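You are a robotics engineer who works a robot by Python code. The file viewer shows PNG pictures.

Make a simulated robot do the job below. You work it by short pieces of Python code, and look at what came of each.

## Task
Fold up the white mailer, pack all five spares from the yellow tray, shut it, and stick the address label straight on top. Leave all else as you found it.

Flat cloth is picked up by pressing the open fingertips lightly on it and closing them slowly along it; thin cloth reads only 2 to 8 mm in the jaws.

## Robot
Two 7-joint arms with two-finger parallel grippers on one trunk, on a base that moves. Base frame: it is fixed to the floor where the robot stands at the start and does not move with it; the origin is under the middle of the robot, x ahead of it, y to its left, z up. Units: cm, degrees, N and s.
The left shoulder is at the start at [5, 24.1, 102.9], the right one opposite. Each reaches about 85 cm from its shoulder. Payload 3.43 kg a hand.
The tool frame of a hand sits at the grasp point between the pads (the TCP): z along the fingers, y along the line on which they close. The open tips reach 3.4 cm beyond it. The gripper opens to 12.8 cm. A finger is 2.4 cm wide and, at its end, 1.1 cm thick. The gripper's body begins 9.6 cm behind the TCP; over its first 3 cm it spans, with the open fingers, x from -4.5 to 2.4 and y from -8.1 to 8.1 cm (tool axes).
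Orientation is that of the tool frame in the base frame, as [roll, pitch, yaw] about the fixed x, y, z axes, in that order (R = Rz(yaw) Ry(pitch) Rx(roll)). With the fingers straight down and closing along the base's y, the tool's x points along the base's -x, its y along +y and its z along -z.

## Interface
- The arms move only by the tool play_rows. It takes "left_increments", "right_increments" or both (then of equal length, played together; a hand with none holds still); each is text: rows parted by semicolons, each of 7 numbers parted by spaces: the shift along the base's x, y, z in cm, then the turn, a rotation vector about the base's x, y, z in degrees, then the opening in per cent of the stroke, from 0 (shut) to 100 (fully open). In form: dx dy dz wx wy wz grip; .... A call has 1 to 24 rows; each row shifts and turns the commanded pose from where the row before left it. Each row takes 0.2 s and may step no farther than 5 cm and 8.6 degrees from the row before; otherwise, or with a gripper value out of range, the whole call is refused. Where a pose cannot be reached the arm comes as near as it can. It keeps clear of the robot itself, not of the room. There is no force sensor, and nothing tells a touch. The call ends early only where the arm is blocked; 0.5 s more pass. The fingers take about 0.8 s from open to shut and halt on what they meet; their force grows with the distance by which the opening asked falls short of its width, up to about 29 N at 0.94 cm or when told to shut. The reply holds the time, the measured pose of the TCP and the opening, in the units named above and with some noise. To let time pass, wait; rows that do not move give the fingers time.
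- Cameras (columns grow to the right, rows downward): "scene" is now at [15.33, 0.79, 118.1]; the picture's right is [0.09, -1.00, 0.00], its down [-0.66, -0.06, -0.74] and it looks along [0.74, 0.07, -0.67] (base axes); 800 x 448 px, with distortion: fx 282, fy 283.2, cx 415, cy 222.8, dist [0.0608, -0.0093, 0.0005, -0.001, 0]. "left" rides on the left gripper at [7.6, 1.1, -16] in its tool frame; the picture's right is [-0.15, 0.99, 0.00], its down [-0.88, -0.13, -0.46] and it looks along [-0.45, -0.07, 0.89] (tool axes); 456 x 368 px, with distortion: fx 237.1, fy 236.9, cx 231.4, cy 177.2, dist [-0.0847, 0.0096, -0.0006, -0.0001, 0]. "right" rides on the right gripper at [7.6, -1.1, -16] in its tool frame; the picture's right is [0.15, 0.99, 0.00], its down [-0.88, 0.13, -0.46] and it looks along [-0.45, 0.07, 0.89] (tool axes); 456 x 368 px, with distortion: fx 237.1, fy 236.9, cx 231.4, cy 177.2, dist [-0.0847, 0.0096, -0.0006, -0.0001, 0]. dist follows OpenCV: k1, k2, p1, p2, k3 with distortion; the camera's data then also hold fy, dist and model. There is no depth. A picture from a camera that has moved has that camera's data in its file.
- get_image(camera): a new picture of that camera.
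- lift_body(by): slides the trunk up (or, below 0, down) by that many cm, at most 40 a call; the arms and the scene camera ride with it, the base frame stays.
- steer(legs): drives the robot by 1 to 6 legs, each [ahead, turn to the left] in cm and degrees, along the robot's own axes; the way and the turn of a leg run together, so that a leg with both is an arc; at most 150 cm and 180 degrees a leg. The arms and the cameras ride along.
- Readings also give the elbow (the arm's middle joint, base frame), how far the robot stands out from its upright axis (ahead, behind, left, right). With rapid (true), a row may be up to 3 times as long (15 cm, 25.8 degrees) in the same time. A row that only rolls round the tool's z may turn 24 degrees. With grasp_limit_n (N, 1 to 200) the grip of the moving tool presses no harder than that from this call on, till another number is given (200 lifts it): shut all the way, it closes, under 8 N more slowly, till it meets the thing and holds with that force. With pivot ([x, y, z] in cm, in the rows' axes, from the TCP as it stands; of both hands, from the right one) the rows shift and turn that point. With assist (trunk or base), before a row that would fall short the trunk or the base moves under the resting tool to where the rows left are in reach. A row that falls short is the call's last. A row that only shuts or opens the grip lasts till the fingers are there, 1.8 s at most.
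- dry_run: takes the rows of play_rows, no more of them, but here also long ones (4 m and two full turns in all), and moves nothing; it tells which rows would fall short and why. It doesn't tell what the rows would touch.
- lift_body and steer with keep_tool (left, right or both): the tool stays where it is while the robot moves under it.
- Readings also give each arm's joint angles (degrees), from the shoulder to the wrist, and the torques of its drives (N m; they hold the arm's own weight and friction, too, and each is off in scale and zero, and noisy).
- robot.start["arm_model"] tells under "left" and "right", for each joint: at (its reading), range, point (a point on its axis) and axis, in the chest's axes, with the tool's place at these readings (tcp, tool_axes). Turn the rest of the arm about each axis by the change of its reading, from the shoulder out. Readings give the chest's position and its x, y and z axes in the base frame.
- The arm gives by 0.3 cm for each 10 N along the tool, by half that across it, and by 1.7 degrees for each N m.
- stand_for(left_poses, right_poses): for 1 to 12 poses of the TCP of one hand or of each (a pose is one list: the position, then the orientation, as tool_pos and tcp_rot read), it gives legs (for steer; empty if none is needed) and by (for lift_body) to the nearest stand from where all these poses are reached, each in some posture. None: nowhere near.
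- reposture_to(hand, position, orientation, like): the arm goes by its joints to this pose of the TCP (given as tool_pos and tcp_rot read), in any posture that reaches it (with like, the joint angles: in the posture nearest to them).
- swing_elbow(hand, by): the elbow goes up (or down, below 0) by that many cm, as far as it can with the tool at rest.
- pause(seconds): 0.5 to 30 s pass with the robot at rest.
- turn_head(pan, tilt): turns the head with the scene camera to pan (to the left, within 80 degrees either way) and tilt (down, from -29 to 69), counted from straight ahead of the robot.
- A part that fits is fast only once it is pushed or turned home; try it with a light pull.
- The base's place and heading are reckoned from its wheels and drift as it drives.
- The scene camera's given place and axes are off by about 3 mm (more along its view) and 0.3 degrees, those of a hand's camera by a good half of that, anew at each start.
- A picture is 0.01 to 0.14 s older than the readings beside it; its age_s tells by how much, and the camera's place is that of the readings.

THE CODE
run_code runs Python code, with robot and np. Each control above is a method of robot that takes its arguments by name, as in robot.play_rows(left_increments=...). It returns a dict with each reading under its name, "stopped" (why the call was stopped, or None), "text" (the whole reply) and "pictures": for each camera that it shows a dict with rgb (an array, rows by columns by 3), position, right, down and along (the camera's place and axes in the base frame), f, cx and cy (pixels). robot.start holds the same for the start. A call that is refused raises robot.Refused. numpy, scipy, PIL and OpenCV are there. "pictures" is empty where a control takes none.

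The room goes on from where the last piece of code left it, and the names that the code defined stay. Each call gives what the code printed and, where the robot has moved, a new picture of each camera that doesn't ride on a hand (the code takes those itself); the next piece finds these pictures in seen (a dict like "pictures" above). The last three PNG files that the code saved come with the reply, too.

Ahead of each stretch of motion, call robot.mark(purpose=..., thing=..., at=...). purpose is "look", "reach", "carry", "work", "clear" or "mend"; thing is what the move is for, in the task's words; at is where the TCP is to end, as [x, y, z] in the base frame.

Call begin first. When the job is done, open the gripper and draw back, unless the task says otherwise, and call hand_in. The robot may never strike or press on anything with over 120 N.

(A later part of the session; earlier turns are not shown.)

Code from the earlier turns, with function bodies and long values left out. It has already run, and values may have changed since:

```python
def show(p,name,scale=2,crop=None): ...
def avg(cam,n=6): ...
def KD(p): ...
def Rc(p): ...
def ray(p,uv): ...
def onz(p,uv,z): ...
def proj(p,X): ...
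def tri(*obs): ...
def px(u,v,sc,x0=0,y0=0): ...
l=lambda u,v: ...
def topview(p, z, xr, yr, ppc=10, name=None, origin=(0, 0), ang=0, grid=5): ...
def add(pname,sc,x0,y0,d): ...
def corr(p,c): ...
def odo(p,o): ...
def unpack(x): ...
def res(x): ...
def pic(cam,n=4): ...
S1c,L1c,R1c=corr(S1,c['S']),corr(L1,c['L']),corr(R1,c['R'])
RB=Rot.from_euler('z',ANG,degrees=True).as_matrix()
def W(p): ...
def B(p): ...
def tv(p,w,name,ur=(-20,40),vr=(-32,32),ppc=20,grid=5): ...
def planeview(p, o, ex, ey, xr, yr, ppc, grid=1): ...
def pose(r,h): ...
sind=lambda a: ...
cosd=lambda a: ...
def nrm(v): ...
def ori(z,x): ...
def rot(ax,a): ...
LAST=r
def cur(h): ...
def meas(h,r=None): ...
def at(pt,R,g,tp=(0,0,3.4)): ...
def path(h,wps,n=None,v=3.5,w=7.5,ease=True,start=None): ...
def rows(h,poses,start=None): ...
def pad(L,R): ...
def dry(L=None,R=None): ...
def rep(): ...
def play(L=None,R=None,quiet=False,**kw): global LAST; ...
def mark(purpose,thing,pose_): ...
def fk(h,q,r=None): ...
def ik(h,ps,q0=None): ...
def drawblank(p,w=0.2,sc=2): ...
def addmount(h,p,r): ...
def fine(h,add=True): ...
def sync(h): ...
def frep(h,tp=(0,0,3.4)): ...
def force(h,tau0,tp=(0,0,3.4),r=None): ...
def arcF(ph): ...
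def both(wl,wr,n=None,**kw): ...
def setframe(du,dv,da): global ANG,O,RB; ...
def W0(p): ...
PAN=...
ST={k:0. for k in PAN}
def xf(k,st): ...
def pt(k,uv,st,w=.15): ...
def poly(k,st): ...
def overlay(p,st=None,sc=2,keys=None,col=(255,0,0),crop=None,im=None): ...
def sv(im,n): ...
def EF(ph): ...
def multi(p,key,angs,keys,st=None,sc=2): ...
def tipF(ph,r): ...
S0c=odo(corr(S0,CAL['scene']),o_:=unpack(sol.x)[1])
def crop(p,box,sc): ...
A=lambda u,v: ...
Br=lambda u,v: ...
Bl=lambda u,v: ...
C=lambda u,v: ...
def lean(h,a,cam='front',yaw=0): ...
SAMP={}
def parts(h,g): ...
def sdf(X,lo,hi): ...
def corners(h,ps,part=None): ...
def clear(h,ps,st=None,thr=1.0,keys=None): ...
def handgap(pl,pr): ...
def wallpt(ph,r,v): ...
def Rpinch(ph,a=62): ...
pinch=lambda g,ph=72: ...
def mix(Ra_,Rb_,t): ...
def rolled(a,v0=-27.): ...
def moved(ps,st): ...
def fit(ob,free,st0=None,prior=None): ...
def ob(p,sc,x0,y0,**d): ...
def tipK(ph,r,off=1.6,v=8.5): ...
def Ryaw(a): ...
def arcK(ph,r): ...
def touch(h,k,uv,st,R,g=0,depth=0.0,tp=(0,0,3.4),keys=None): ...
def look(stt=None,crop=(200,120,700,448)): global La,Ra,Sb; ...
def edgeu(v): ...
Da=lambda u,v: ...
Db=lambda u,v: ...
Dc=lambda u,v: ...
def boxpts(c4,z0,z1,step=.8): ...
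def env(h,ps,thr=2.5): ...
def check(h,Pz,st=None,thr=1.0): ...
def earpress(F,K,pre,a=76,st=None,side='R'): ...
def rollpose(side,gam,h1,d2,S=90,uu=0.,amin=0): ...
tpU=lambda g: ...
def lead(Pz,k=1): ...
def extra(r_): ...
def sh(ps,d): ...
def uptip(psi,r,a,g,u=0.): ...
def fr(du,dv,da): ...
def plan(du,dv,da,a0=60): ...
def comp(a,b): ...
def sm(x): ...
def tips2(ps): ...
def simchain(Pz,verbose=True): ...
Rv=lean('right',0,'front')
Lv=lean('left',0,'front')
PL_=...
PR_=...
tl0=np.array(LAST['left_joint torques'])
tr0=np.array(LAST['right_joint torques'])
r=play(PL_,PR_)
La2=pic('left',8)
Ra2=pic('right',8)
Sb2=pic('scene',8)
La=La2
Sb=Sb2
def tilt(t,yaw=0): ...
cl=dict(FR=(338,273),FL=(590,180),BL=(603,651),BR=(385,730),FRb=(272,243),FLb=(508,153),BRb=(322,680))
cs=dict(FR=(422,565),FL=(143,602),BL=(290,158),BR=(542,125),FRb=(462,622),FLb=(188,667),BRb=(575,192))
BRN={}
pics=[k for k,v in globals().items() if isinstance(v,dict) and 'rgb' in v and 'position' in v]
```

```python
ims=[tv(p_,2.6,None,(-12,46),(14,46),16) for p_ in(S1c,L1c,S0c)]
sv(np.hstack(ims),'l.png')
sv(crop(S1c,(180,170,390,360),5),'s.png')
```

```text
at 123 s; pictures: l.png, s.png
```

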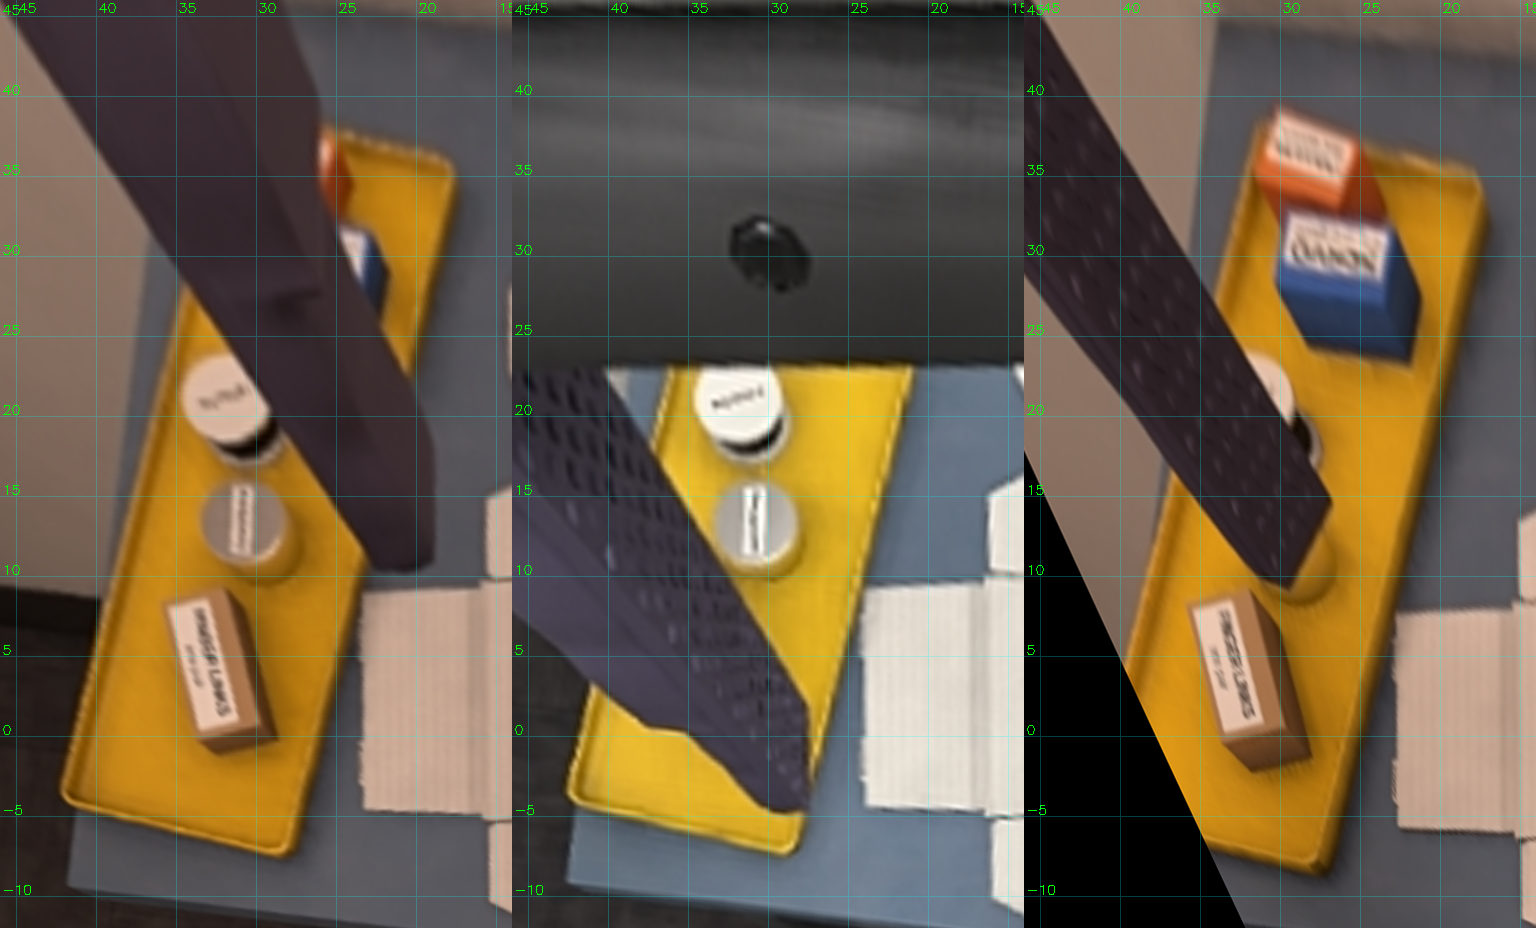

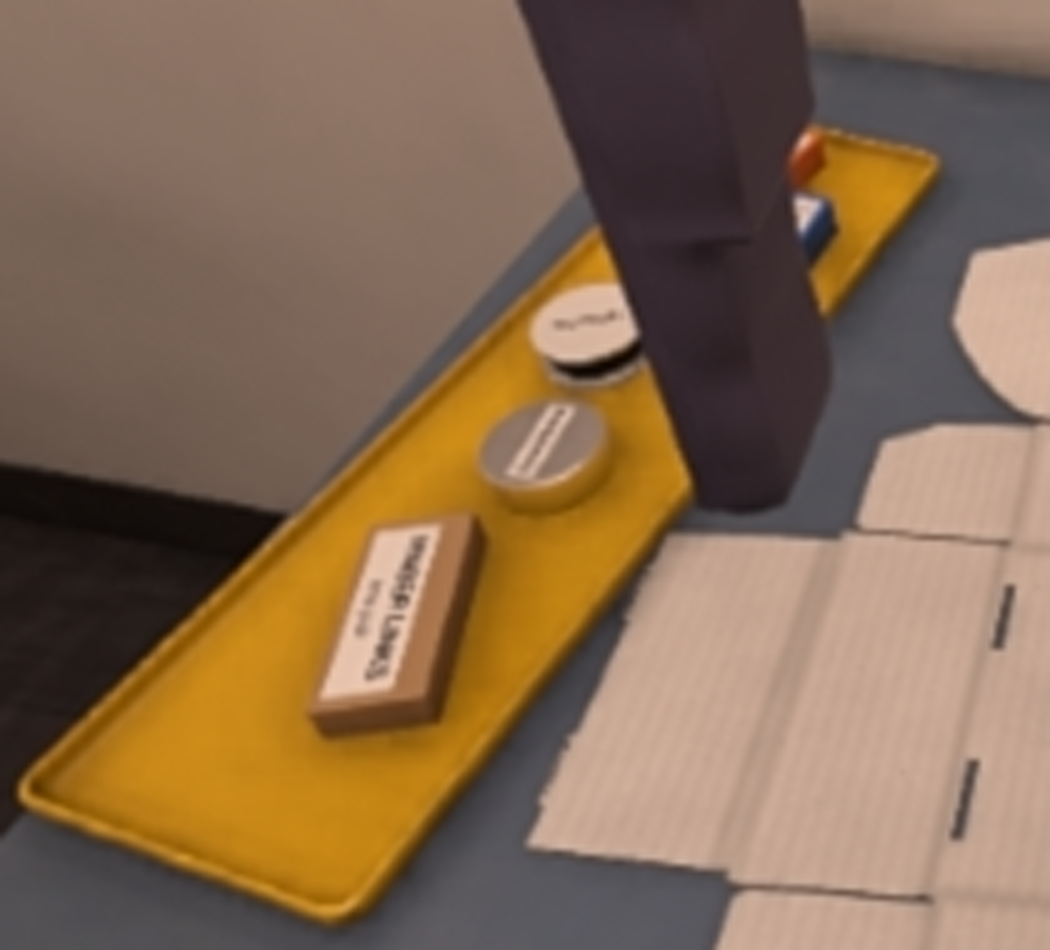

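```python
sv(overlay(Sb,dict(F=84,K=84,lid=0,t0=np.array([.45,.3,0])),3,crop=(200,120,700,448)),'s.png')
def flapgrip(side,st,s=11.,h=3.6,tau=20,g=0.,back=0.):
    """hand pinching a dust flap from its top edge; tip centre at (s,h) on the flap"""
    sg=1 if side=='L' else -1; st={**ST,**st}; Rk,tk=xf('D'+side,st)
    es,eh=Rk@[1,0,0],Rk@[0,sg,0]
    z=-(cosd(tau)*es+sind(tau)*eh); x=sind(tau)*es-cosd(tau)*eh
    return at(pt('D'+side,(15+s,sg*(10.65+h)),st,.12)-z*back,ori(z,x),g)
def tgrip(st,d=4.1,vin=7.6,g=0.,back=0.,sk=0):
    """right hand pinching the tuck flap from its right edge"""
    st={**ST,**st}; Rk,tk=xf('T',st); ed=Rk@[1,0,0]; ev=Rk@[0,1,0]
    z=cosd(sk)*ev+sind(sk)*ed
    return at(pt('T',(29.8+d,-vin),st,.12)-z*back,ori(z,-ed),g)
for tau in(15,25,35):
    sts=[dict(K=84,lid=l_,DL=d_,DR=d_) for l_,d_ in[(0,0),(0,30),(0,60),(3,92),(20,92),(35,92),(50,92)]]
    TL=[flapgrip('L',sts[0],s=10,tau=tau,back=8)]+[flapgrip('L',s_,s=10,tau=tau) for s_ in sts]
    TR=[flapgrip('R',sts[0],s=10,tau=tau,back=8)]+[flapgrip('R',s_,s=10,tau=tau) for s_ in sts]
    print(tau,[handgap(a,b) for a,b in zip(TL,TR)]); dry(TL,TR)
TR2=TR+[tgrip(dict(K=84,lid=l_,T=t_),back=b_) for l_,t_,b_ in[(50,0,5),(50,0,0),(50,45,0),(55,93,0),(75,93,0),(75,93,5)]]
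dry(None,TR2)
```

```text
15 [22.5, 18.3, 16.0, 14.2, 6.9, 6.9, 6.9, 6.9]
left hand would fall short: row 7, 8 (row 7: joint 4 at its end (1 is at the shoulder); short by 0.5 cm and 2.0 degrees; the last pose is in reach with the trunk moved by 5.0 cm; with assist the robot looks for a place from which the rows are in reach)
25 [32.3, 25.6, 22.3, 16.4, 6.7, 6.7, 6.7, 6.7]
left hand would fall short: row 7, 8 (row 7: joint 4 at its end (1 is at the shoulder); short by 2.1 cm and 8.0 degrees; no clear posture reaches the last pose from here; it does with the base -10.0 cm ahead and 0.0 to the left; it does with the tool turned by [-2.0, 11.0, 10.0] degrees about the base axes; with assist the robot looks for a place from which the rows are in reach)
right hand would fall short: row 8 (row 8: the arm would meet the robot's body; short by 1.2 cm and 5.0 degrees; the last pose is in reach with the trunk moved by -30.0 cm; with assist the robot looks for a place from which the rows are in reach)
35 [35.7, 26.5, 24.7, 18.6, 6.5, 6.5, 6.5, 6.5]
left hand would fall short: row 7, 8 (row 7: joint 4 at its end (1 is at the shoulder); short by 3.7 cm and 15.0 degrees; no clear posture reaches the last pose from here; it does with the base -10.0 cm ahead and 0.0 to the left; it does with the tool turned by [-2.0, -2.0, -15.0] degrees about the base axes; with assist the robot looks for a place from which the rows are in reach)
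right hand would fall short: row 8 (row 8: the arm would meet the robot's body; short by 2.8 cm and 11.0 degrees; no clear posture reaches the last pose from here; it does with the base -10.0 cm ahead and 0.0 to the left; it does with the tool turned by [5.0, 2.0, 29.0] degrees about the base axes; with assist the robot looks for a place from which the rows are in reach)
right hand would fall short: row 8, 9, 10, 11, 12, 13, 14 (row 8: the arm would meet the robot's body; short by 2.8 cm and 11.0 degrees; another posture of the arm reaches the last pose; with assist the robot looks for a place from which the rows are in reach)
at 123 s; pictures: scene, s.png
```

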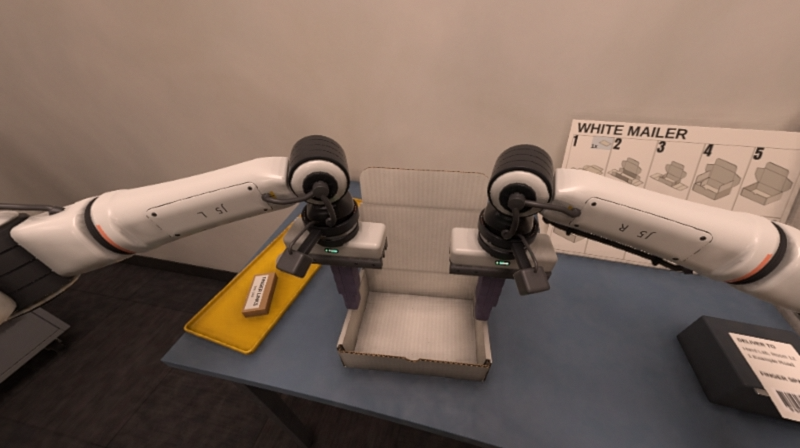

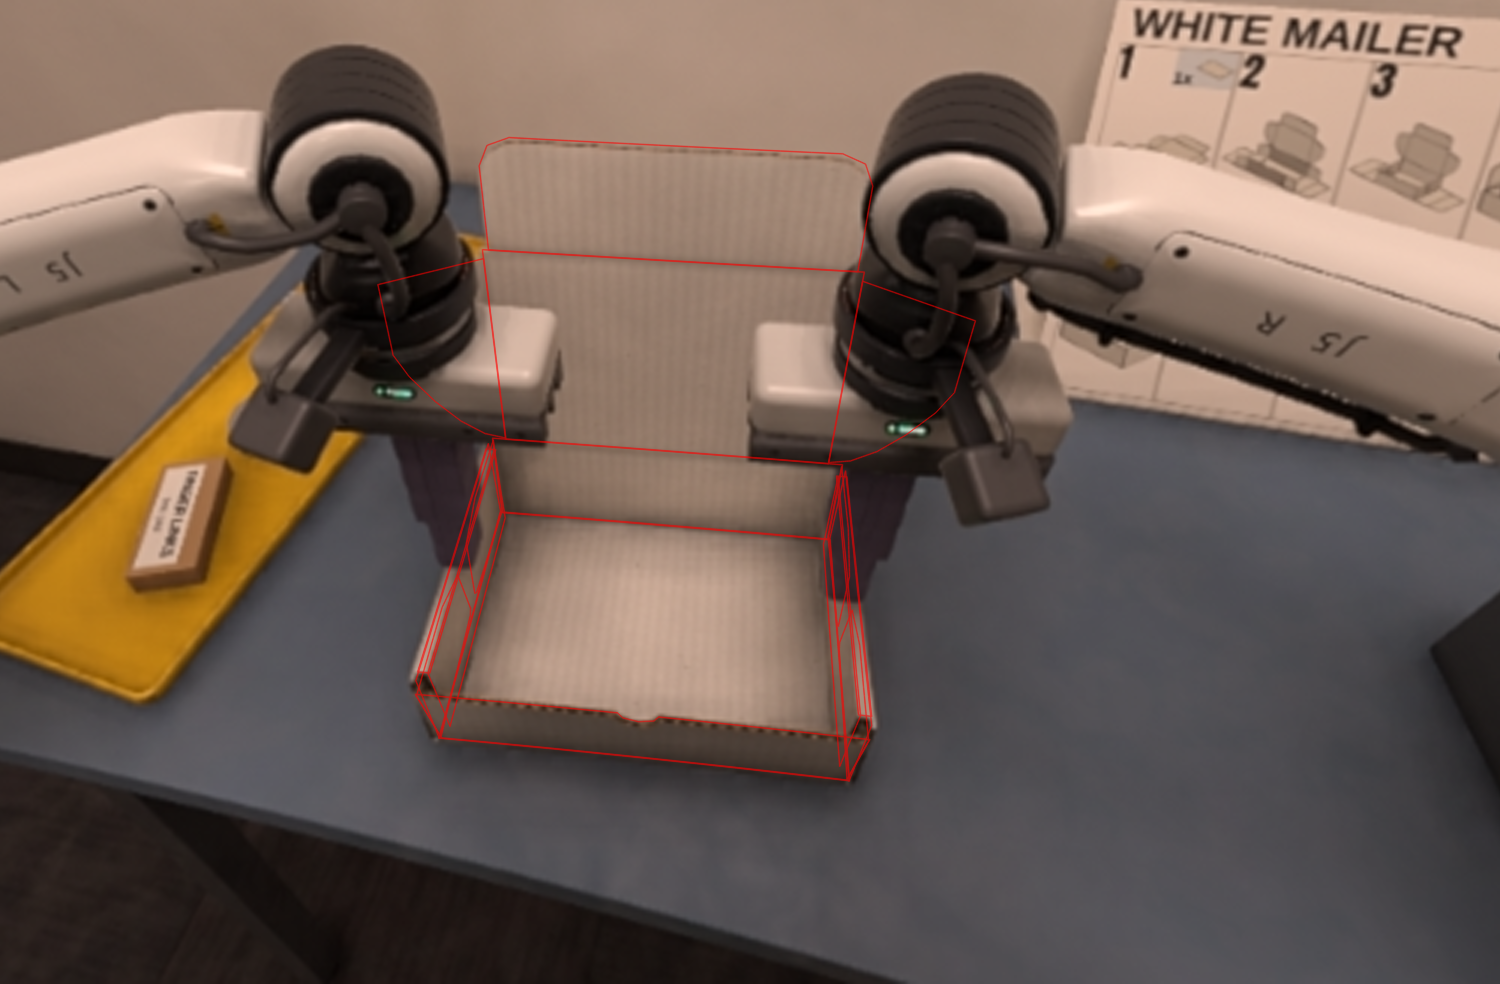

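```python
setframe(.4,.3,0); ST.update(F=84,K=84,lid=0,DL=0,DR=0)
OL=np.array([0.03,.25,.12])
def LP(u,v,w,t,yaw,g): return at(np.array([u,v,w])+OL,tilt(t,yaw),g)
cb=(4.26,32.74); gb=LP(*cb,.85,10,14.8,6.5)
pl,pr=cur('left'),cur('right')
PL_=path('left',[(pl[0]+[0,1.2,2.5],pl[1],1.),LP(2.,23,10.5,6,8,6.5),LP(cb[0]-.5,cb[1]-.5,5.5,10,14.8,6.5),gb])
RW=at((7.5,-24.5,24.),lean('right',22,'top'),2.6)
PR_=path('right',[(pr[0]+[0,-1.2,2.5],pr[1],0.),(np.array([1.5,-22,20.]),mix(pr[1],RW[1],.45),1.5),RW])
print(len(PL_),len(PR_))
check('left',PL_,None,1.5);check('right',PR_,None,1.5)
o=dry(PL_,PR_)
if 'short' not in o['text']:
    mark('reach','brown box of finger links (spare)',gb)
    play(PL_,PR_); frep('left')
    La=pic('left',3); Sb=pic('scene',3)
    sv(crop(La,(0,0,456,368),2),'l.png')
```

```text
10 15
left 0 {'f-:SL': 1.44, 'f+:PL': 1.46, 'f-:PL': 1.37, 'f-:IL': 1.5}
left 9 {'tiplow': 0.76}
right 0 {'f+:SR': 1.02, 'f-:SR': 1.02, 'f+:PR': 0.96, 'f-:PR': 0.96, 'f+:IR': 1.08, 'f-:IR': 1.22}
every row is in reach
left tcp [ 3.81 32.47  4.3 ] err [ 0.09 -0.37 -0.02] rot err [ 0.38  0.1  -0.35] w 6.46 q [61.3, 66.0, -72.3, 106.6, -111.8, 79.3, -125.2] tau [9.28, 3.61, 6.5, 0.83, -0.28, -0.1, 0.22]
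right tcp [  7.75 -25.93  27.24] err [ 0.25 -0.16  0.09] rot err [0.2  0.   0.08] w 2.57 q [85.6, 48.8, -60.8, 86.5, -76.7, 101.5, -48.1] tau [12.78, 0.03, 6.0, 0.38, 0.29, -0.34, -0.05]
left pt [ 4.21 32.61  0.97] err [-0.08 -0.38 -0.  ] roterr [ 0.3  -0.02 -0.3 ] w 6.46 tau [9.28, 3.61, 6.5, 0.83, -0.28, -0.1]
at 127 s; pictures: scene, l.png
```

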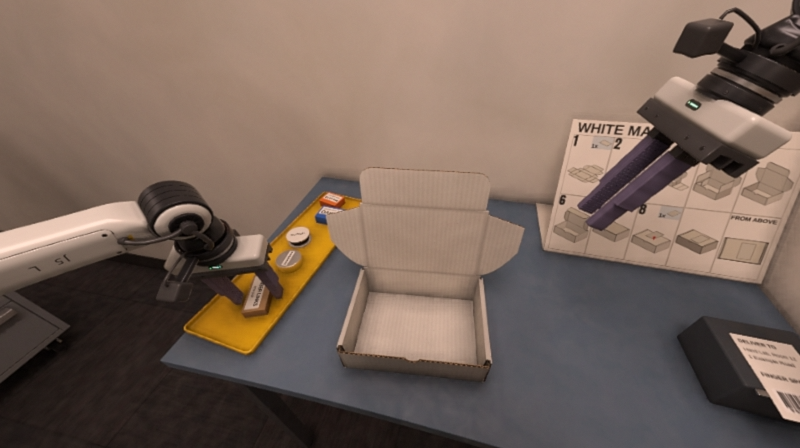

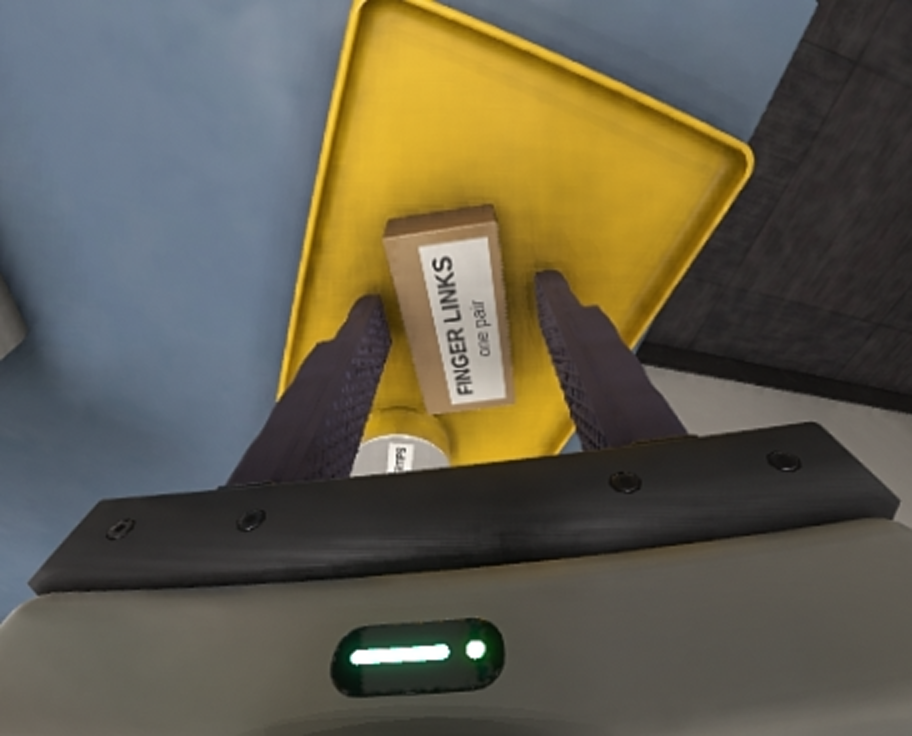

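```python
c2=dict(FR=(384,238),FL=(497,221),BL=(515,404),BR=(429,414),FRb=(386,220),FLb=(494,204))
for k in c2:
    X,e=tri((La2,px(*cl[k],7,350,80)),(La,px(*c2[k],2)),(Sb2,px(*cs[k],12,230,262))); print(k,B(X).round(2),e)
sv(crop(Sb,(265,180,365,285),9),'s.png')
tv(Sb,2.5,'l.png',(5,42),(15,42),25,grid=1e9) if False else sv(tv(Sb,2.5,None,(5,42),(15,42),25),'l.png')
```

```text
FR [ 0.45 29.55  2.41] [0.04, 0.03, 0.03]
FL [-0.56 33.51  2.46] [0.05, 0.08, 0.06]
BL [ 7.93 35.7   2.55] [0.02, 0.01, 0.03]
BR [ 8.98 31.77  2.49] [0.05, 0.01, 0.05]
FRb [ 0.37 29.44  0.8 ] [0.04, 0.01, 0.05]
FLb [-0.58 33.56  0.56] [0.04, 0.03, 0.06]
at 127 s; pictures: s.png, l.png
```

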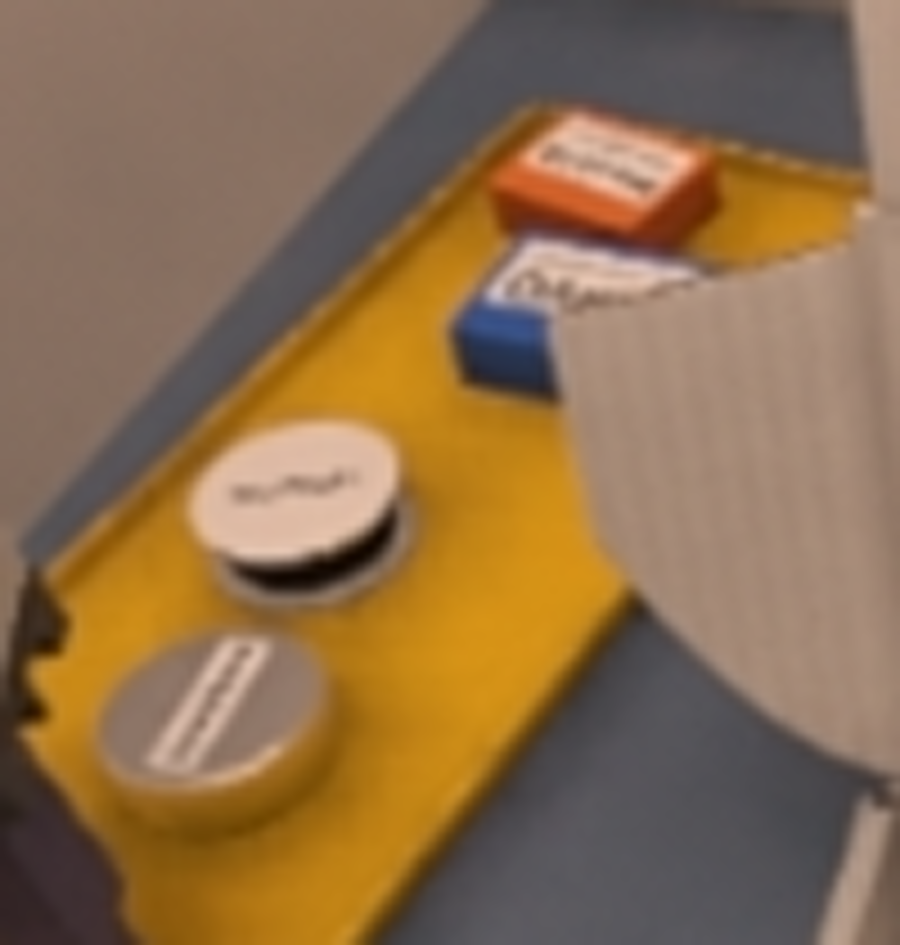

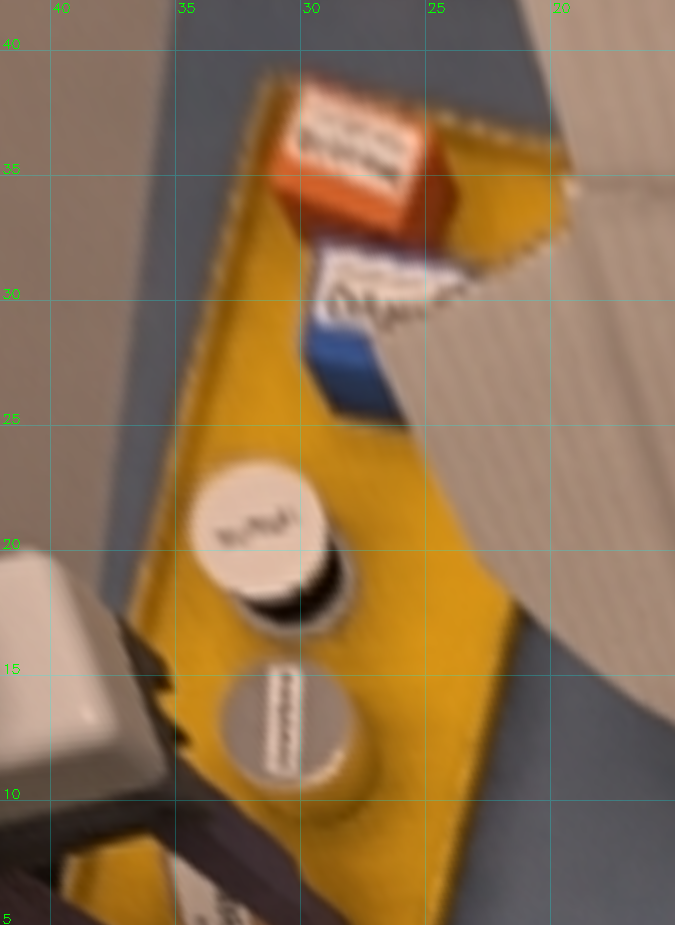

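```python
def grip(wmin,wmax,lim=15):
    p,R,g=cur('left'); play([(p,R,0.)],quiet=True,grasp_limit_n=lim); w_=LAST['left_width']; print('width',w_)
    assert wmin<w_<wmax, 'grip width'
    return w_
def itemclear(Pz,half,dz=.55,ht=2.2,t=10,thr=.8):
    """box-shaped item (half sizes) level in the hand; distance to the mailer's panels"""
    for i,(p,R,g) in enumerate(Pz):
        Ri=R@tilt(t).T; c=p+R@[0,0,3.4]; out={}
        for k in PAN:
            if k=='base': continue
            Rk,tk=xf(k,ST); Y=(SAMP[k]@Rk.T+tk-c)@Ri
            d=sdf(Y,(-half[0],-half[1],-dz),(half[0],half[1],ht-dz)).min()
            if d<thr: out[k]=round(float(d),2)
        if out: print('item',i,out)
pb=(-1.55,-6.45)
def carry(c,yaw0,pl,yaw1,t,w0=.85,w1=.72,mid=None,v=4.2,hi=10.6):
    wps=[LP(c[0]-.1,c[1]-.1,w0+3.2,t,yaw0,0)]+(mid or [])+[LP(pl[0]+.2,pl[1]+2.,hi-.3,t,yaw1,0),LP(*pl,7.2,t,yaw1,0),LP(*pl,3.2,t,yaw1,0),LP(*pl,w1,t,yaw1,0)]
    return path('left',wps,v=v)
PC=carry(cb,14.8,pb,0,10,mid=[LP(2.2,25,9.6,10,10,0),LP(0,12,11.2,10,4,0)])
check('left',PC,None,.7); itemclear(PC,(4.45,2.05)); o=dry(PC); print(len(PC))
ct=(13.0,30.5)
if 'short' not in o['text']:
    w_=grip(3.7,4.4)
    mark('carry','brown box of finger links (spare)',PC[-1])
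    play(PC,quiet=True); frep('left')
    p,R,_=cur('left'); mark('clear','brown box of finger links (spare)',(p,R,0))
    play([(p,R,w_+.8)],quiet=True)
    La=pic('left',2); Sb=pic('scene',2); sv(crop(La,(0,0,456,368),2),'l.png'); sv(crop(Sb,(200,120,700,448),3),'s.png')
```

```text
left 13 {'f+:base': 0.48, 'f-:base': 0.48, 'tiplow': 0.63}
every row is in reach
14
width 4.1
left pt [-1.5  -6.45  0.85] err [ 0.02 -0.25  0.01] roterr [ 0.42 -0.24 -0.32] w 4.1 tau [10.12, -2.03, 5.6, 0.78, 0.02, -0.35]
at 133 s; pictures: scene, l.png, s.png
```

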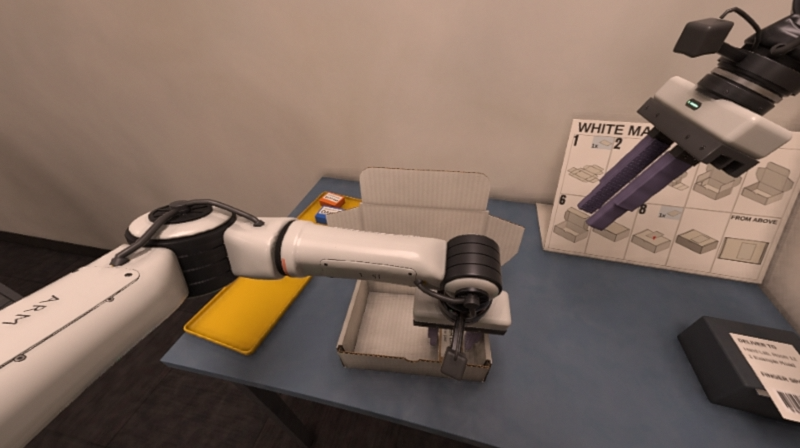

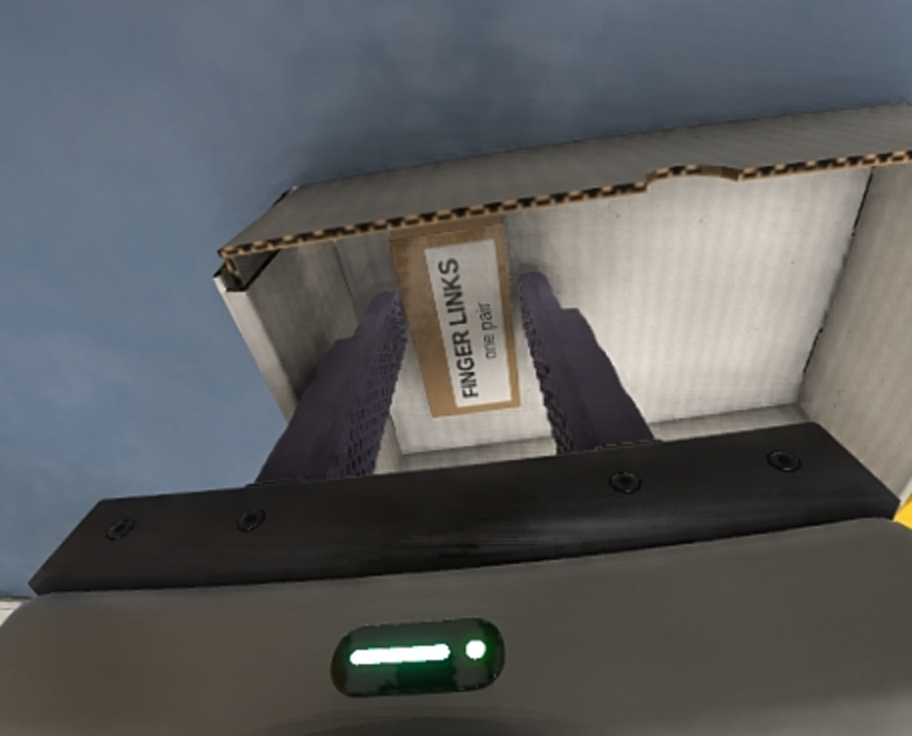

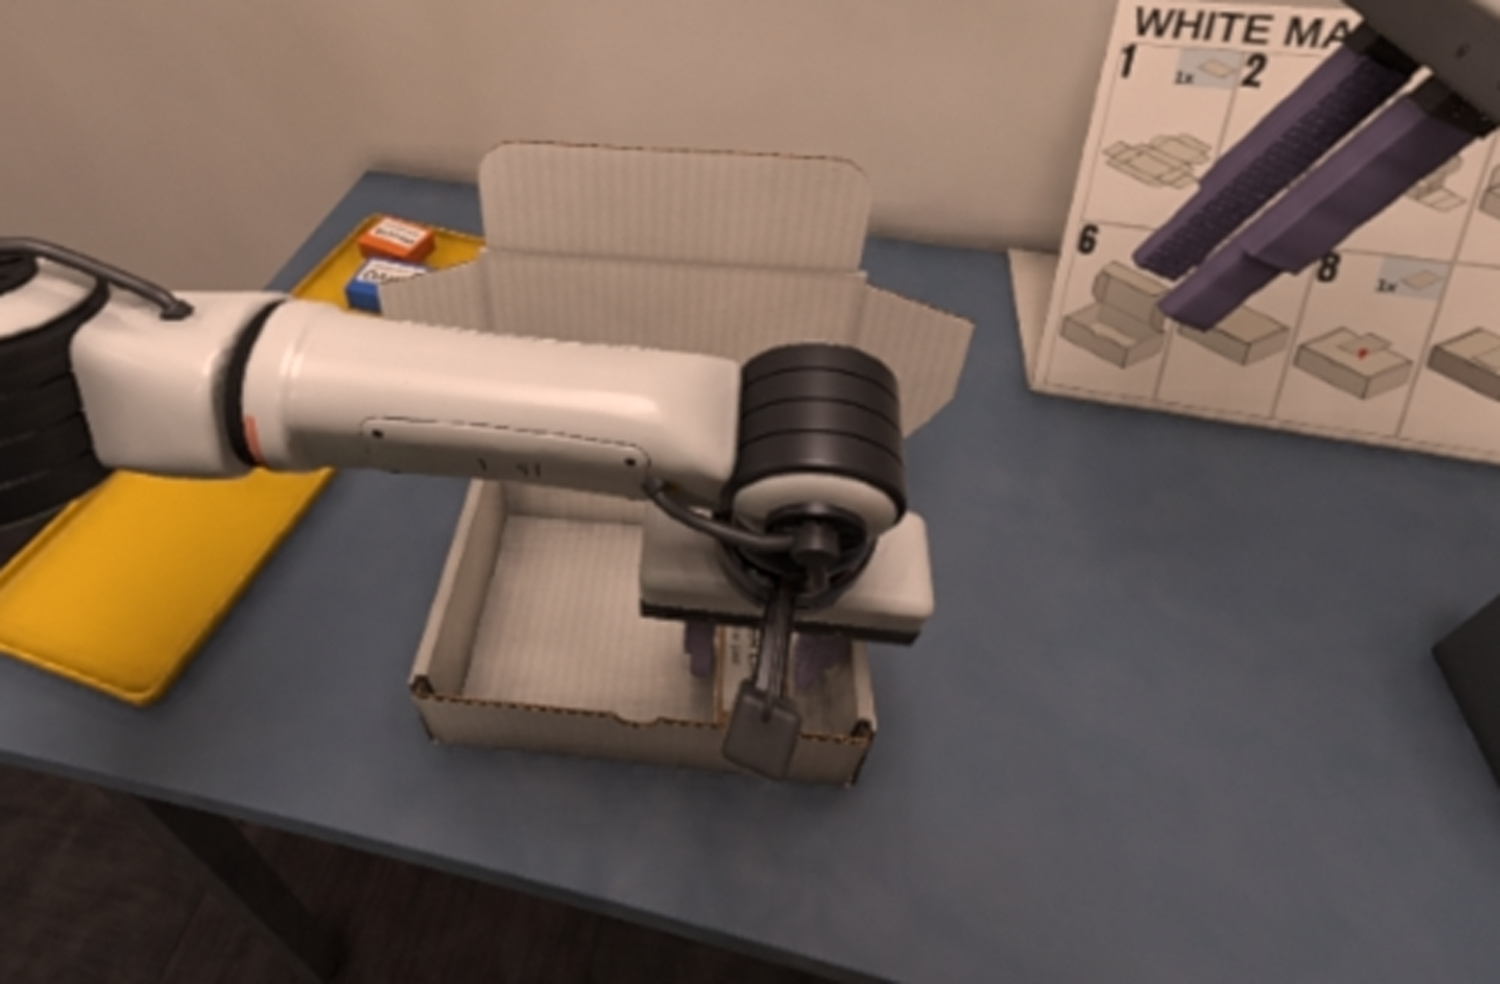

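```python
def fetch(c,yaw,t,g,w0=.85,mid=None,t0=10,yaw0=0,v=4.4):
    p,R,g0=cur('left'); tp=p+R@[0,0,3.4]-OL
    wps=[LP(tp[0],tp[1],4.5,t0,yaw0,g0),LP(tp[0],tp[1]+.8,9.3,t0,yaw0,g0)]+mid+[LP(c[0]-.4,c[1]-.1,w0+4.2,t,yaw,g),LP(*c,w0,t,yaw,g)]
    return path('left',wps,v=v)
def put(PC,name,wr,op=.75):
    w_=grip(*wr); mark('carry',name,PC[-1]); play(PC,quiet=True); frep('left')
    assert abs(LAST['left_width']-w_)<.3
    p,R,_=cur('left'); mark('clear',name,(p,R,0)); play([(p,R,w_+op)],quiet=True)
def snap():
    global La,Sb
    La=pic('left',2); Sb=pic('scene',2); sv(crop(La,(0,0,456,368),2),'l.png'); sv(crop(Sb,(200,120,700,448),3),'s.png')
PF=fetch(ct,0,10,7.4,mid=[LP(.5,12,10.8,10,0,6.5),LP(5,26,9,10,0,7.4)])
check('left',PF,None,1.0); o=dry(PF); print(len(PF))
if 'short' not in o['text']:
    mark('reach','tin of fingertips (spare)',PF[-1]); play(PF,quiet=True); frep('left'); snap()
```

```text
left 0 {'f-:PR': 0.7, 'f-:IR': 0.73}
left 14 {'tiplow': 0.76}
every row is in reach
15
left pt [12.92 30.65  0.83] err [-0.11 -0.1  -0.14] roterr [ 0.19 -0.2  -0.36] w 7.39 tau [12.03, 1.39, 6.39, 0.15, -0.18, -0.16]
at 137 s; pictures: scene, l.png, s.png
```

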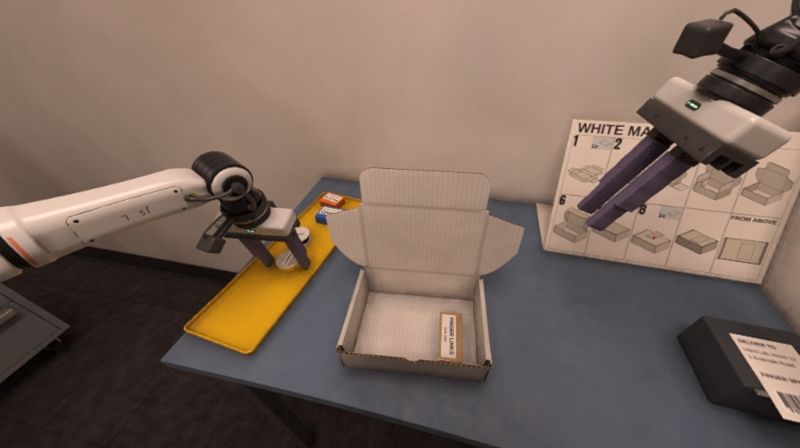

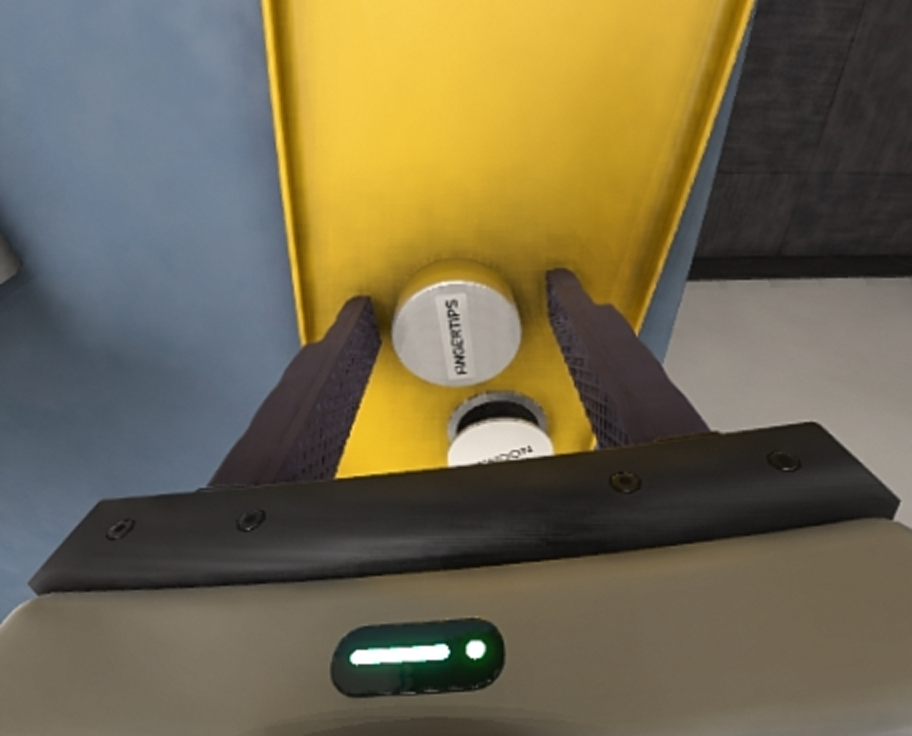

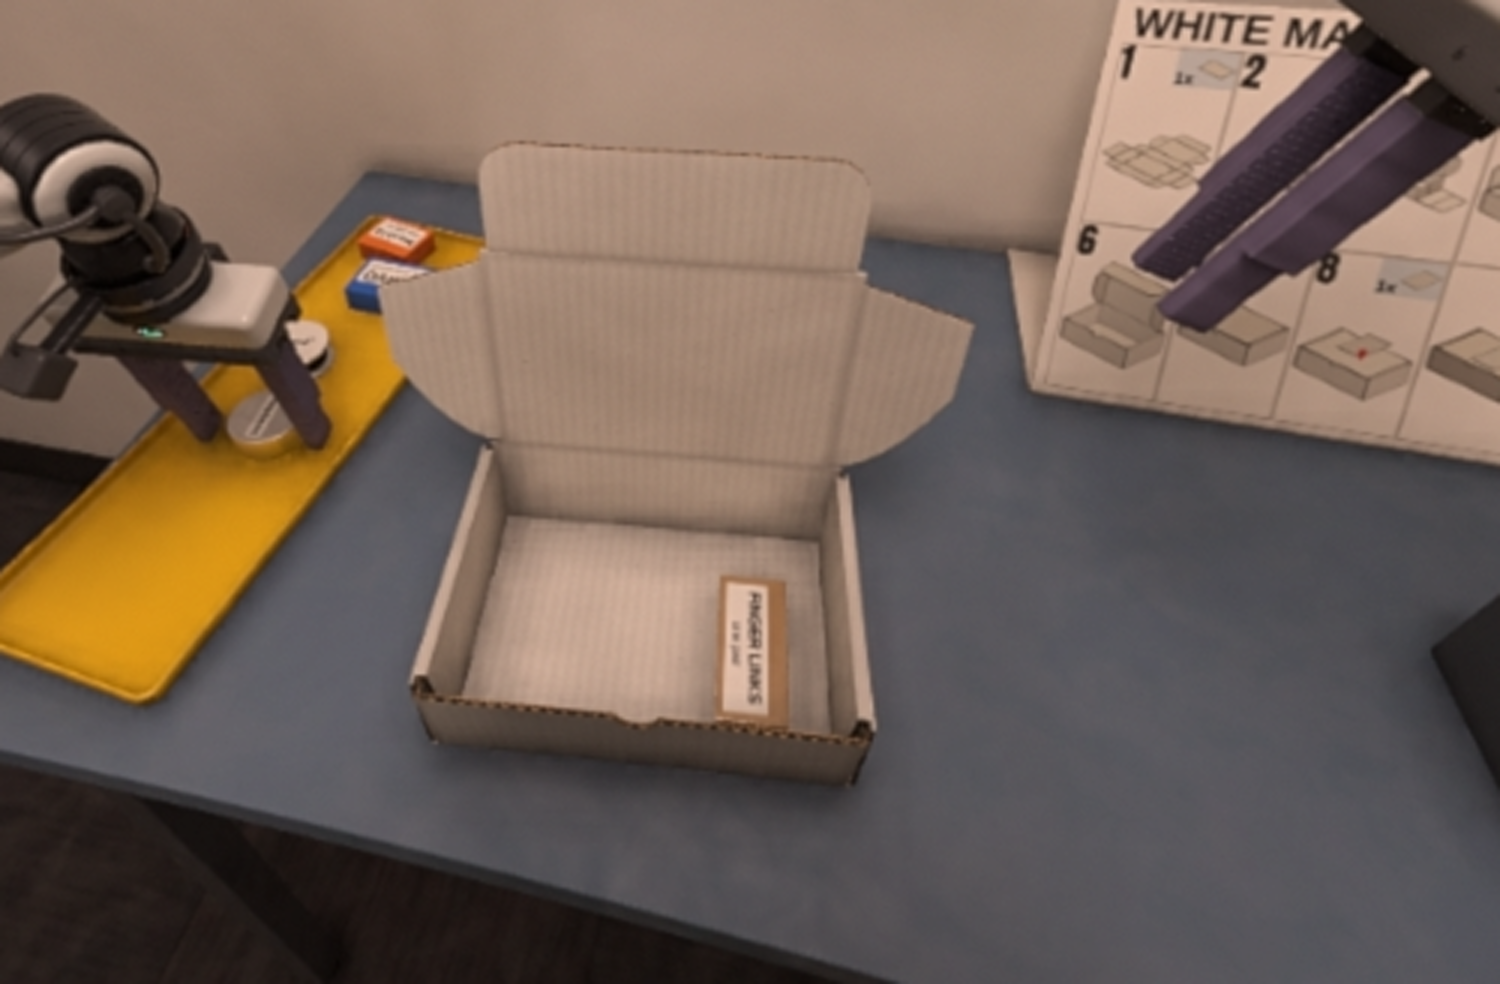

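```python
a_=tv(La,2.5,None,(5,27),(22,42),25); b_=tv(La,1.3,None,(5,27),(22,42),25); c_=tv(Sb,2.3,None,(-11,11),(-13,13),25)
sv(np.hstack([a_,b_,c_]),'l.png')
```

```text
at 137 s; pictures: l.png
```

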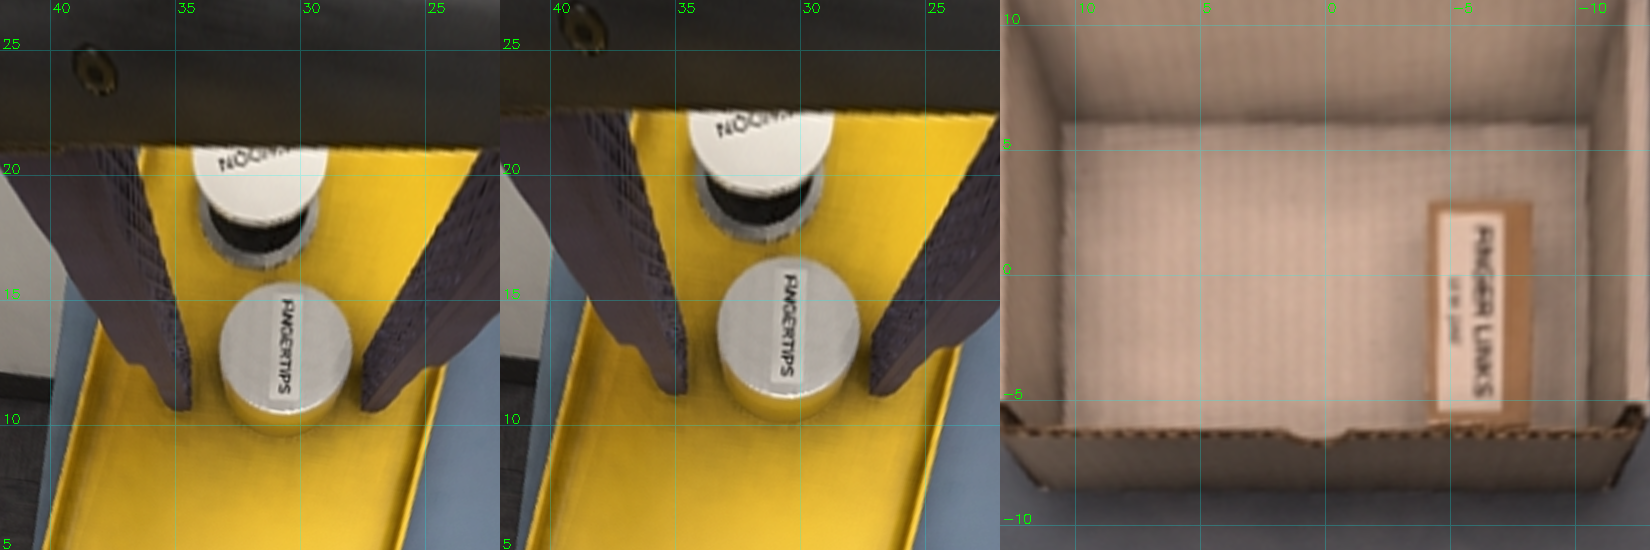

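```python
pt_=(-3.05,.1)
PC=carry(ct,0,pt_,0,10,mid=[LP(6,26.5,8.6,10,0,0),LP(.3,14,11.0,10,0,0)])
check('left',PC,None,.7); itemclear(PC,(2.7,2.7)); o=dry(PC); print(len(PC))
cs_=(20.7,31.55)
if 'short' not in o['text']:
    put(PC,'tin of fingertips (spare)',(4.9,5.6))
    PF=fetch(cs_,33,15,6.5,mid=[LP(0,13,10.8,11,8,6.5),LP(6,27,10,13,20,6.5),LP(15.5,31,8.,15,30,6.5)])
    check('left',PF,None,1.5); o=dry(PF); print(len(PF))
    if 'short' not in o['text']:
        mark('reach','spool of tendon (spare)',PF[-1]); play(PF,quiet=True); frep('left')
    snap()
```

```text
left 12 {'f+:base': 0.48, 'f-:base': 0.48, 'tiplow': 0.63}
every row is in reach
13
width 5.23
left pt [-3.07  0.09  0.79] err [-0.05 -0.26 -0.05] roterr [ 0.35 -0.14 -0.24] w 5.23 tau [11.73, -1.34, 6.7, 1.32, -0.29, 0.04]
left 15 {'tiplow': 0.66}
every row is in reach
16
left pt [20.69 31.69  0.78] err [-0.04 -0.11 -0.19] roterr [ 0.3   0.1  -0.26] w 6.53 tau [14.44, 1.4, 5.57, 0.76, -0.44, -0.2]
at 146 s; pictures: scene, l.png, s.png
```

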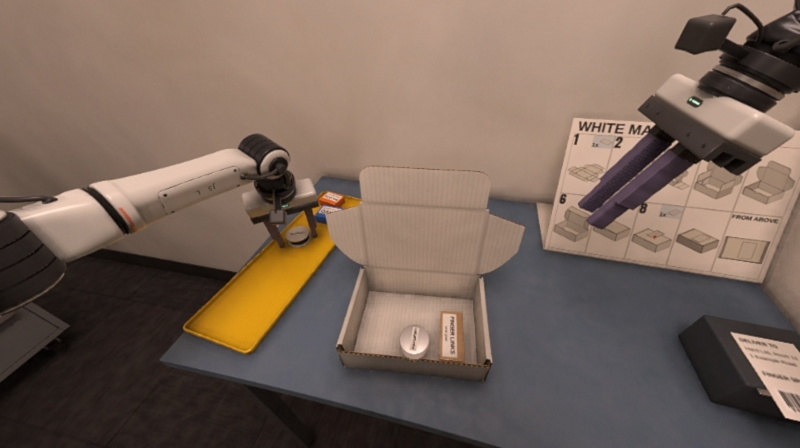

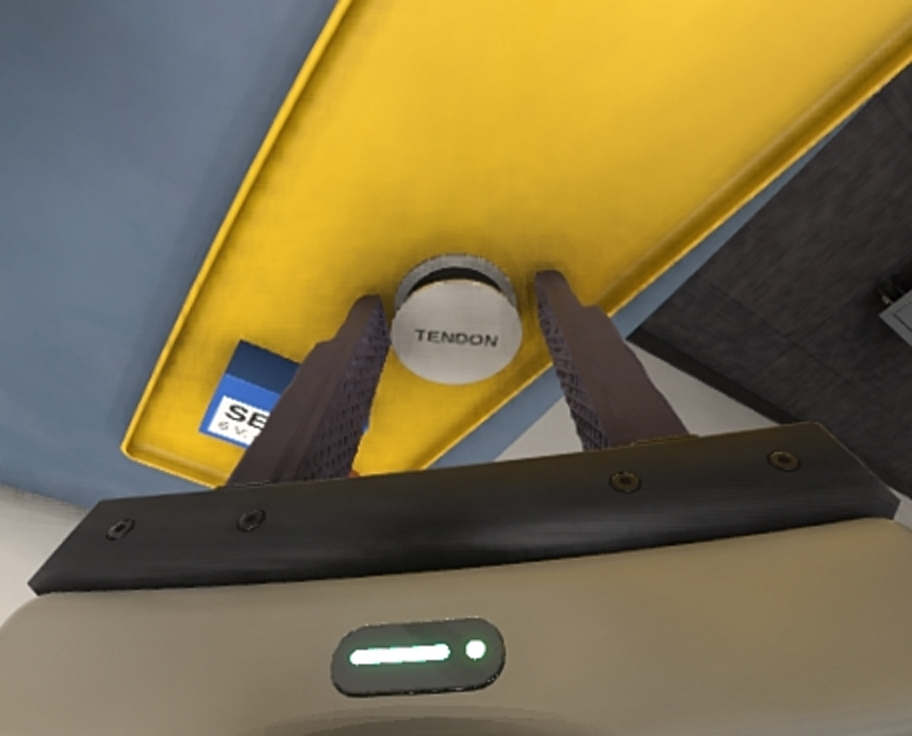

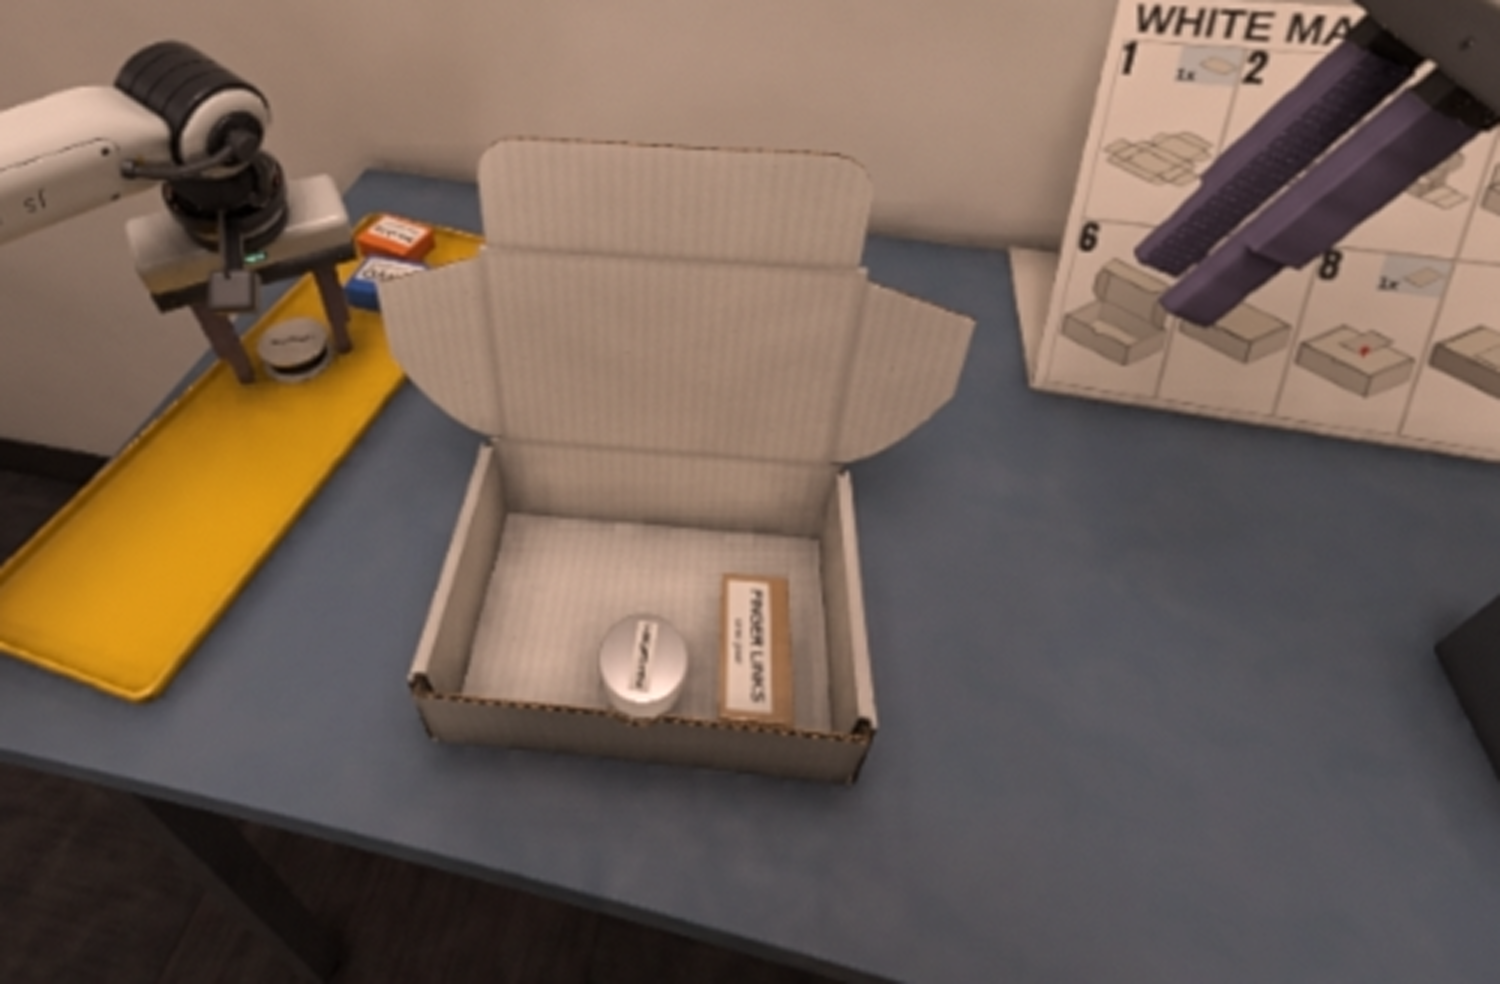

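```python
Ls=La
X=W([31,27,2.8]); q=proj(S0c,X[None])[0]; print(q)
x0,y0=int(q[0])-32,int(q[1])-30
sv(np.hstack([crop(S0c,(x0,y0,x0+64,y0+56),12),crop(Sb,(300,180,364,236),12)]),'s.png'); print(x0,y0)
sv(crop(Ls,(85,160,205,250),9),'l.png')
```

```text
[159.39 181.94]
127 151
at 146 s; pictures: s.png, l.png
```

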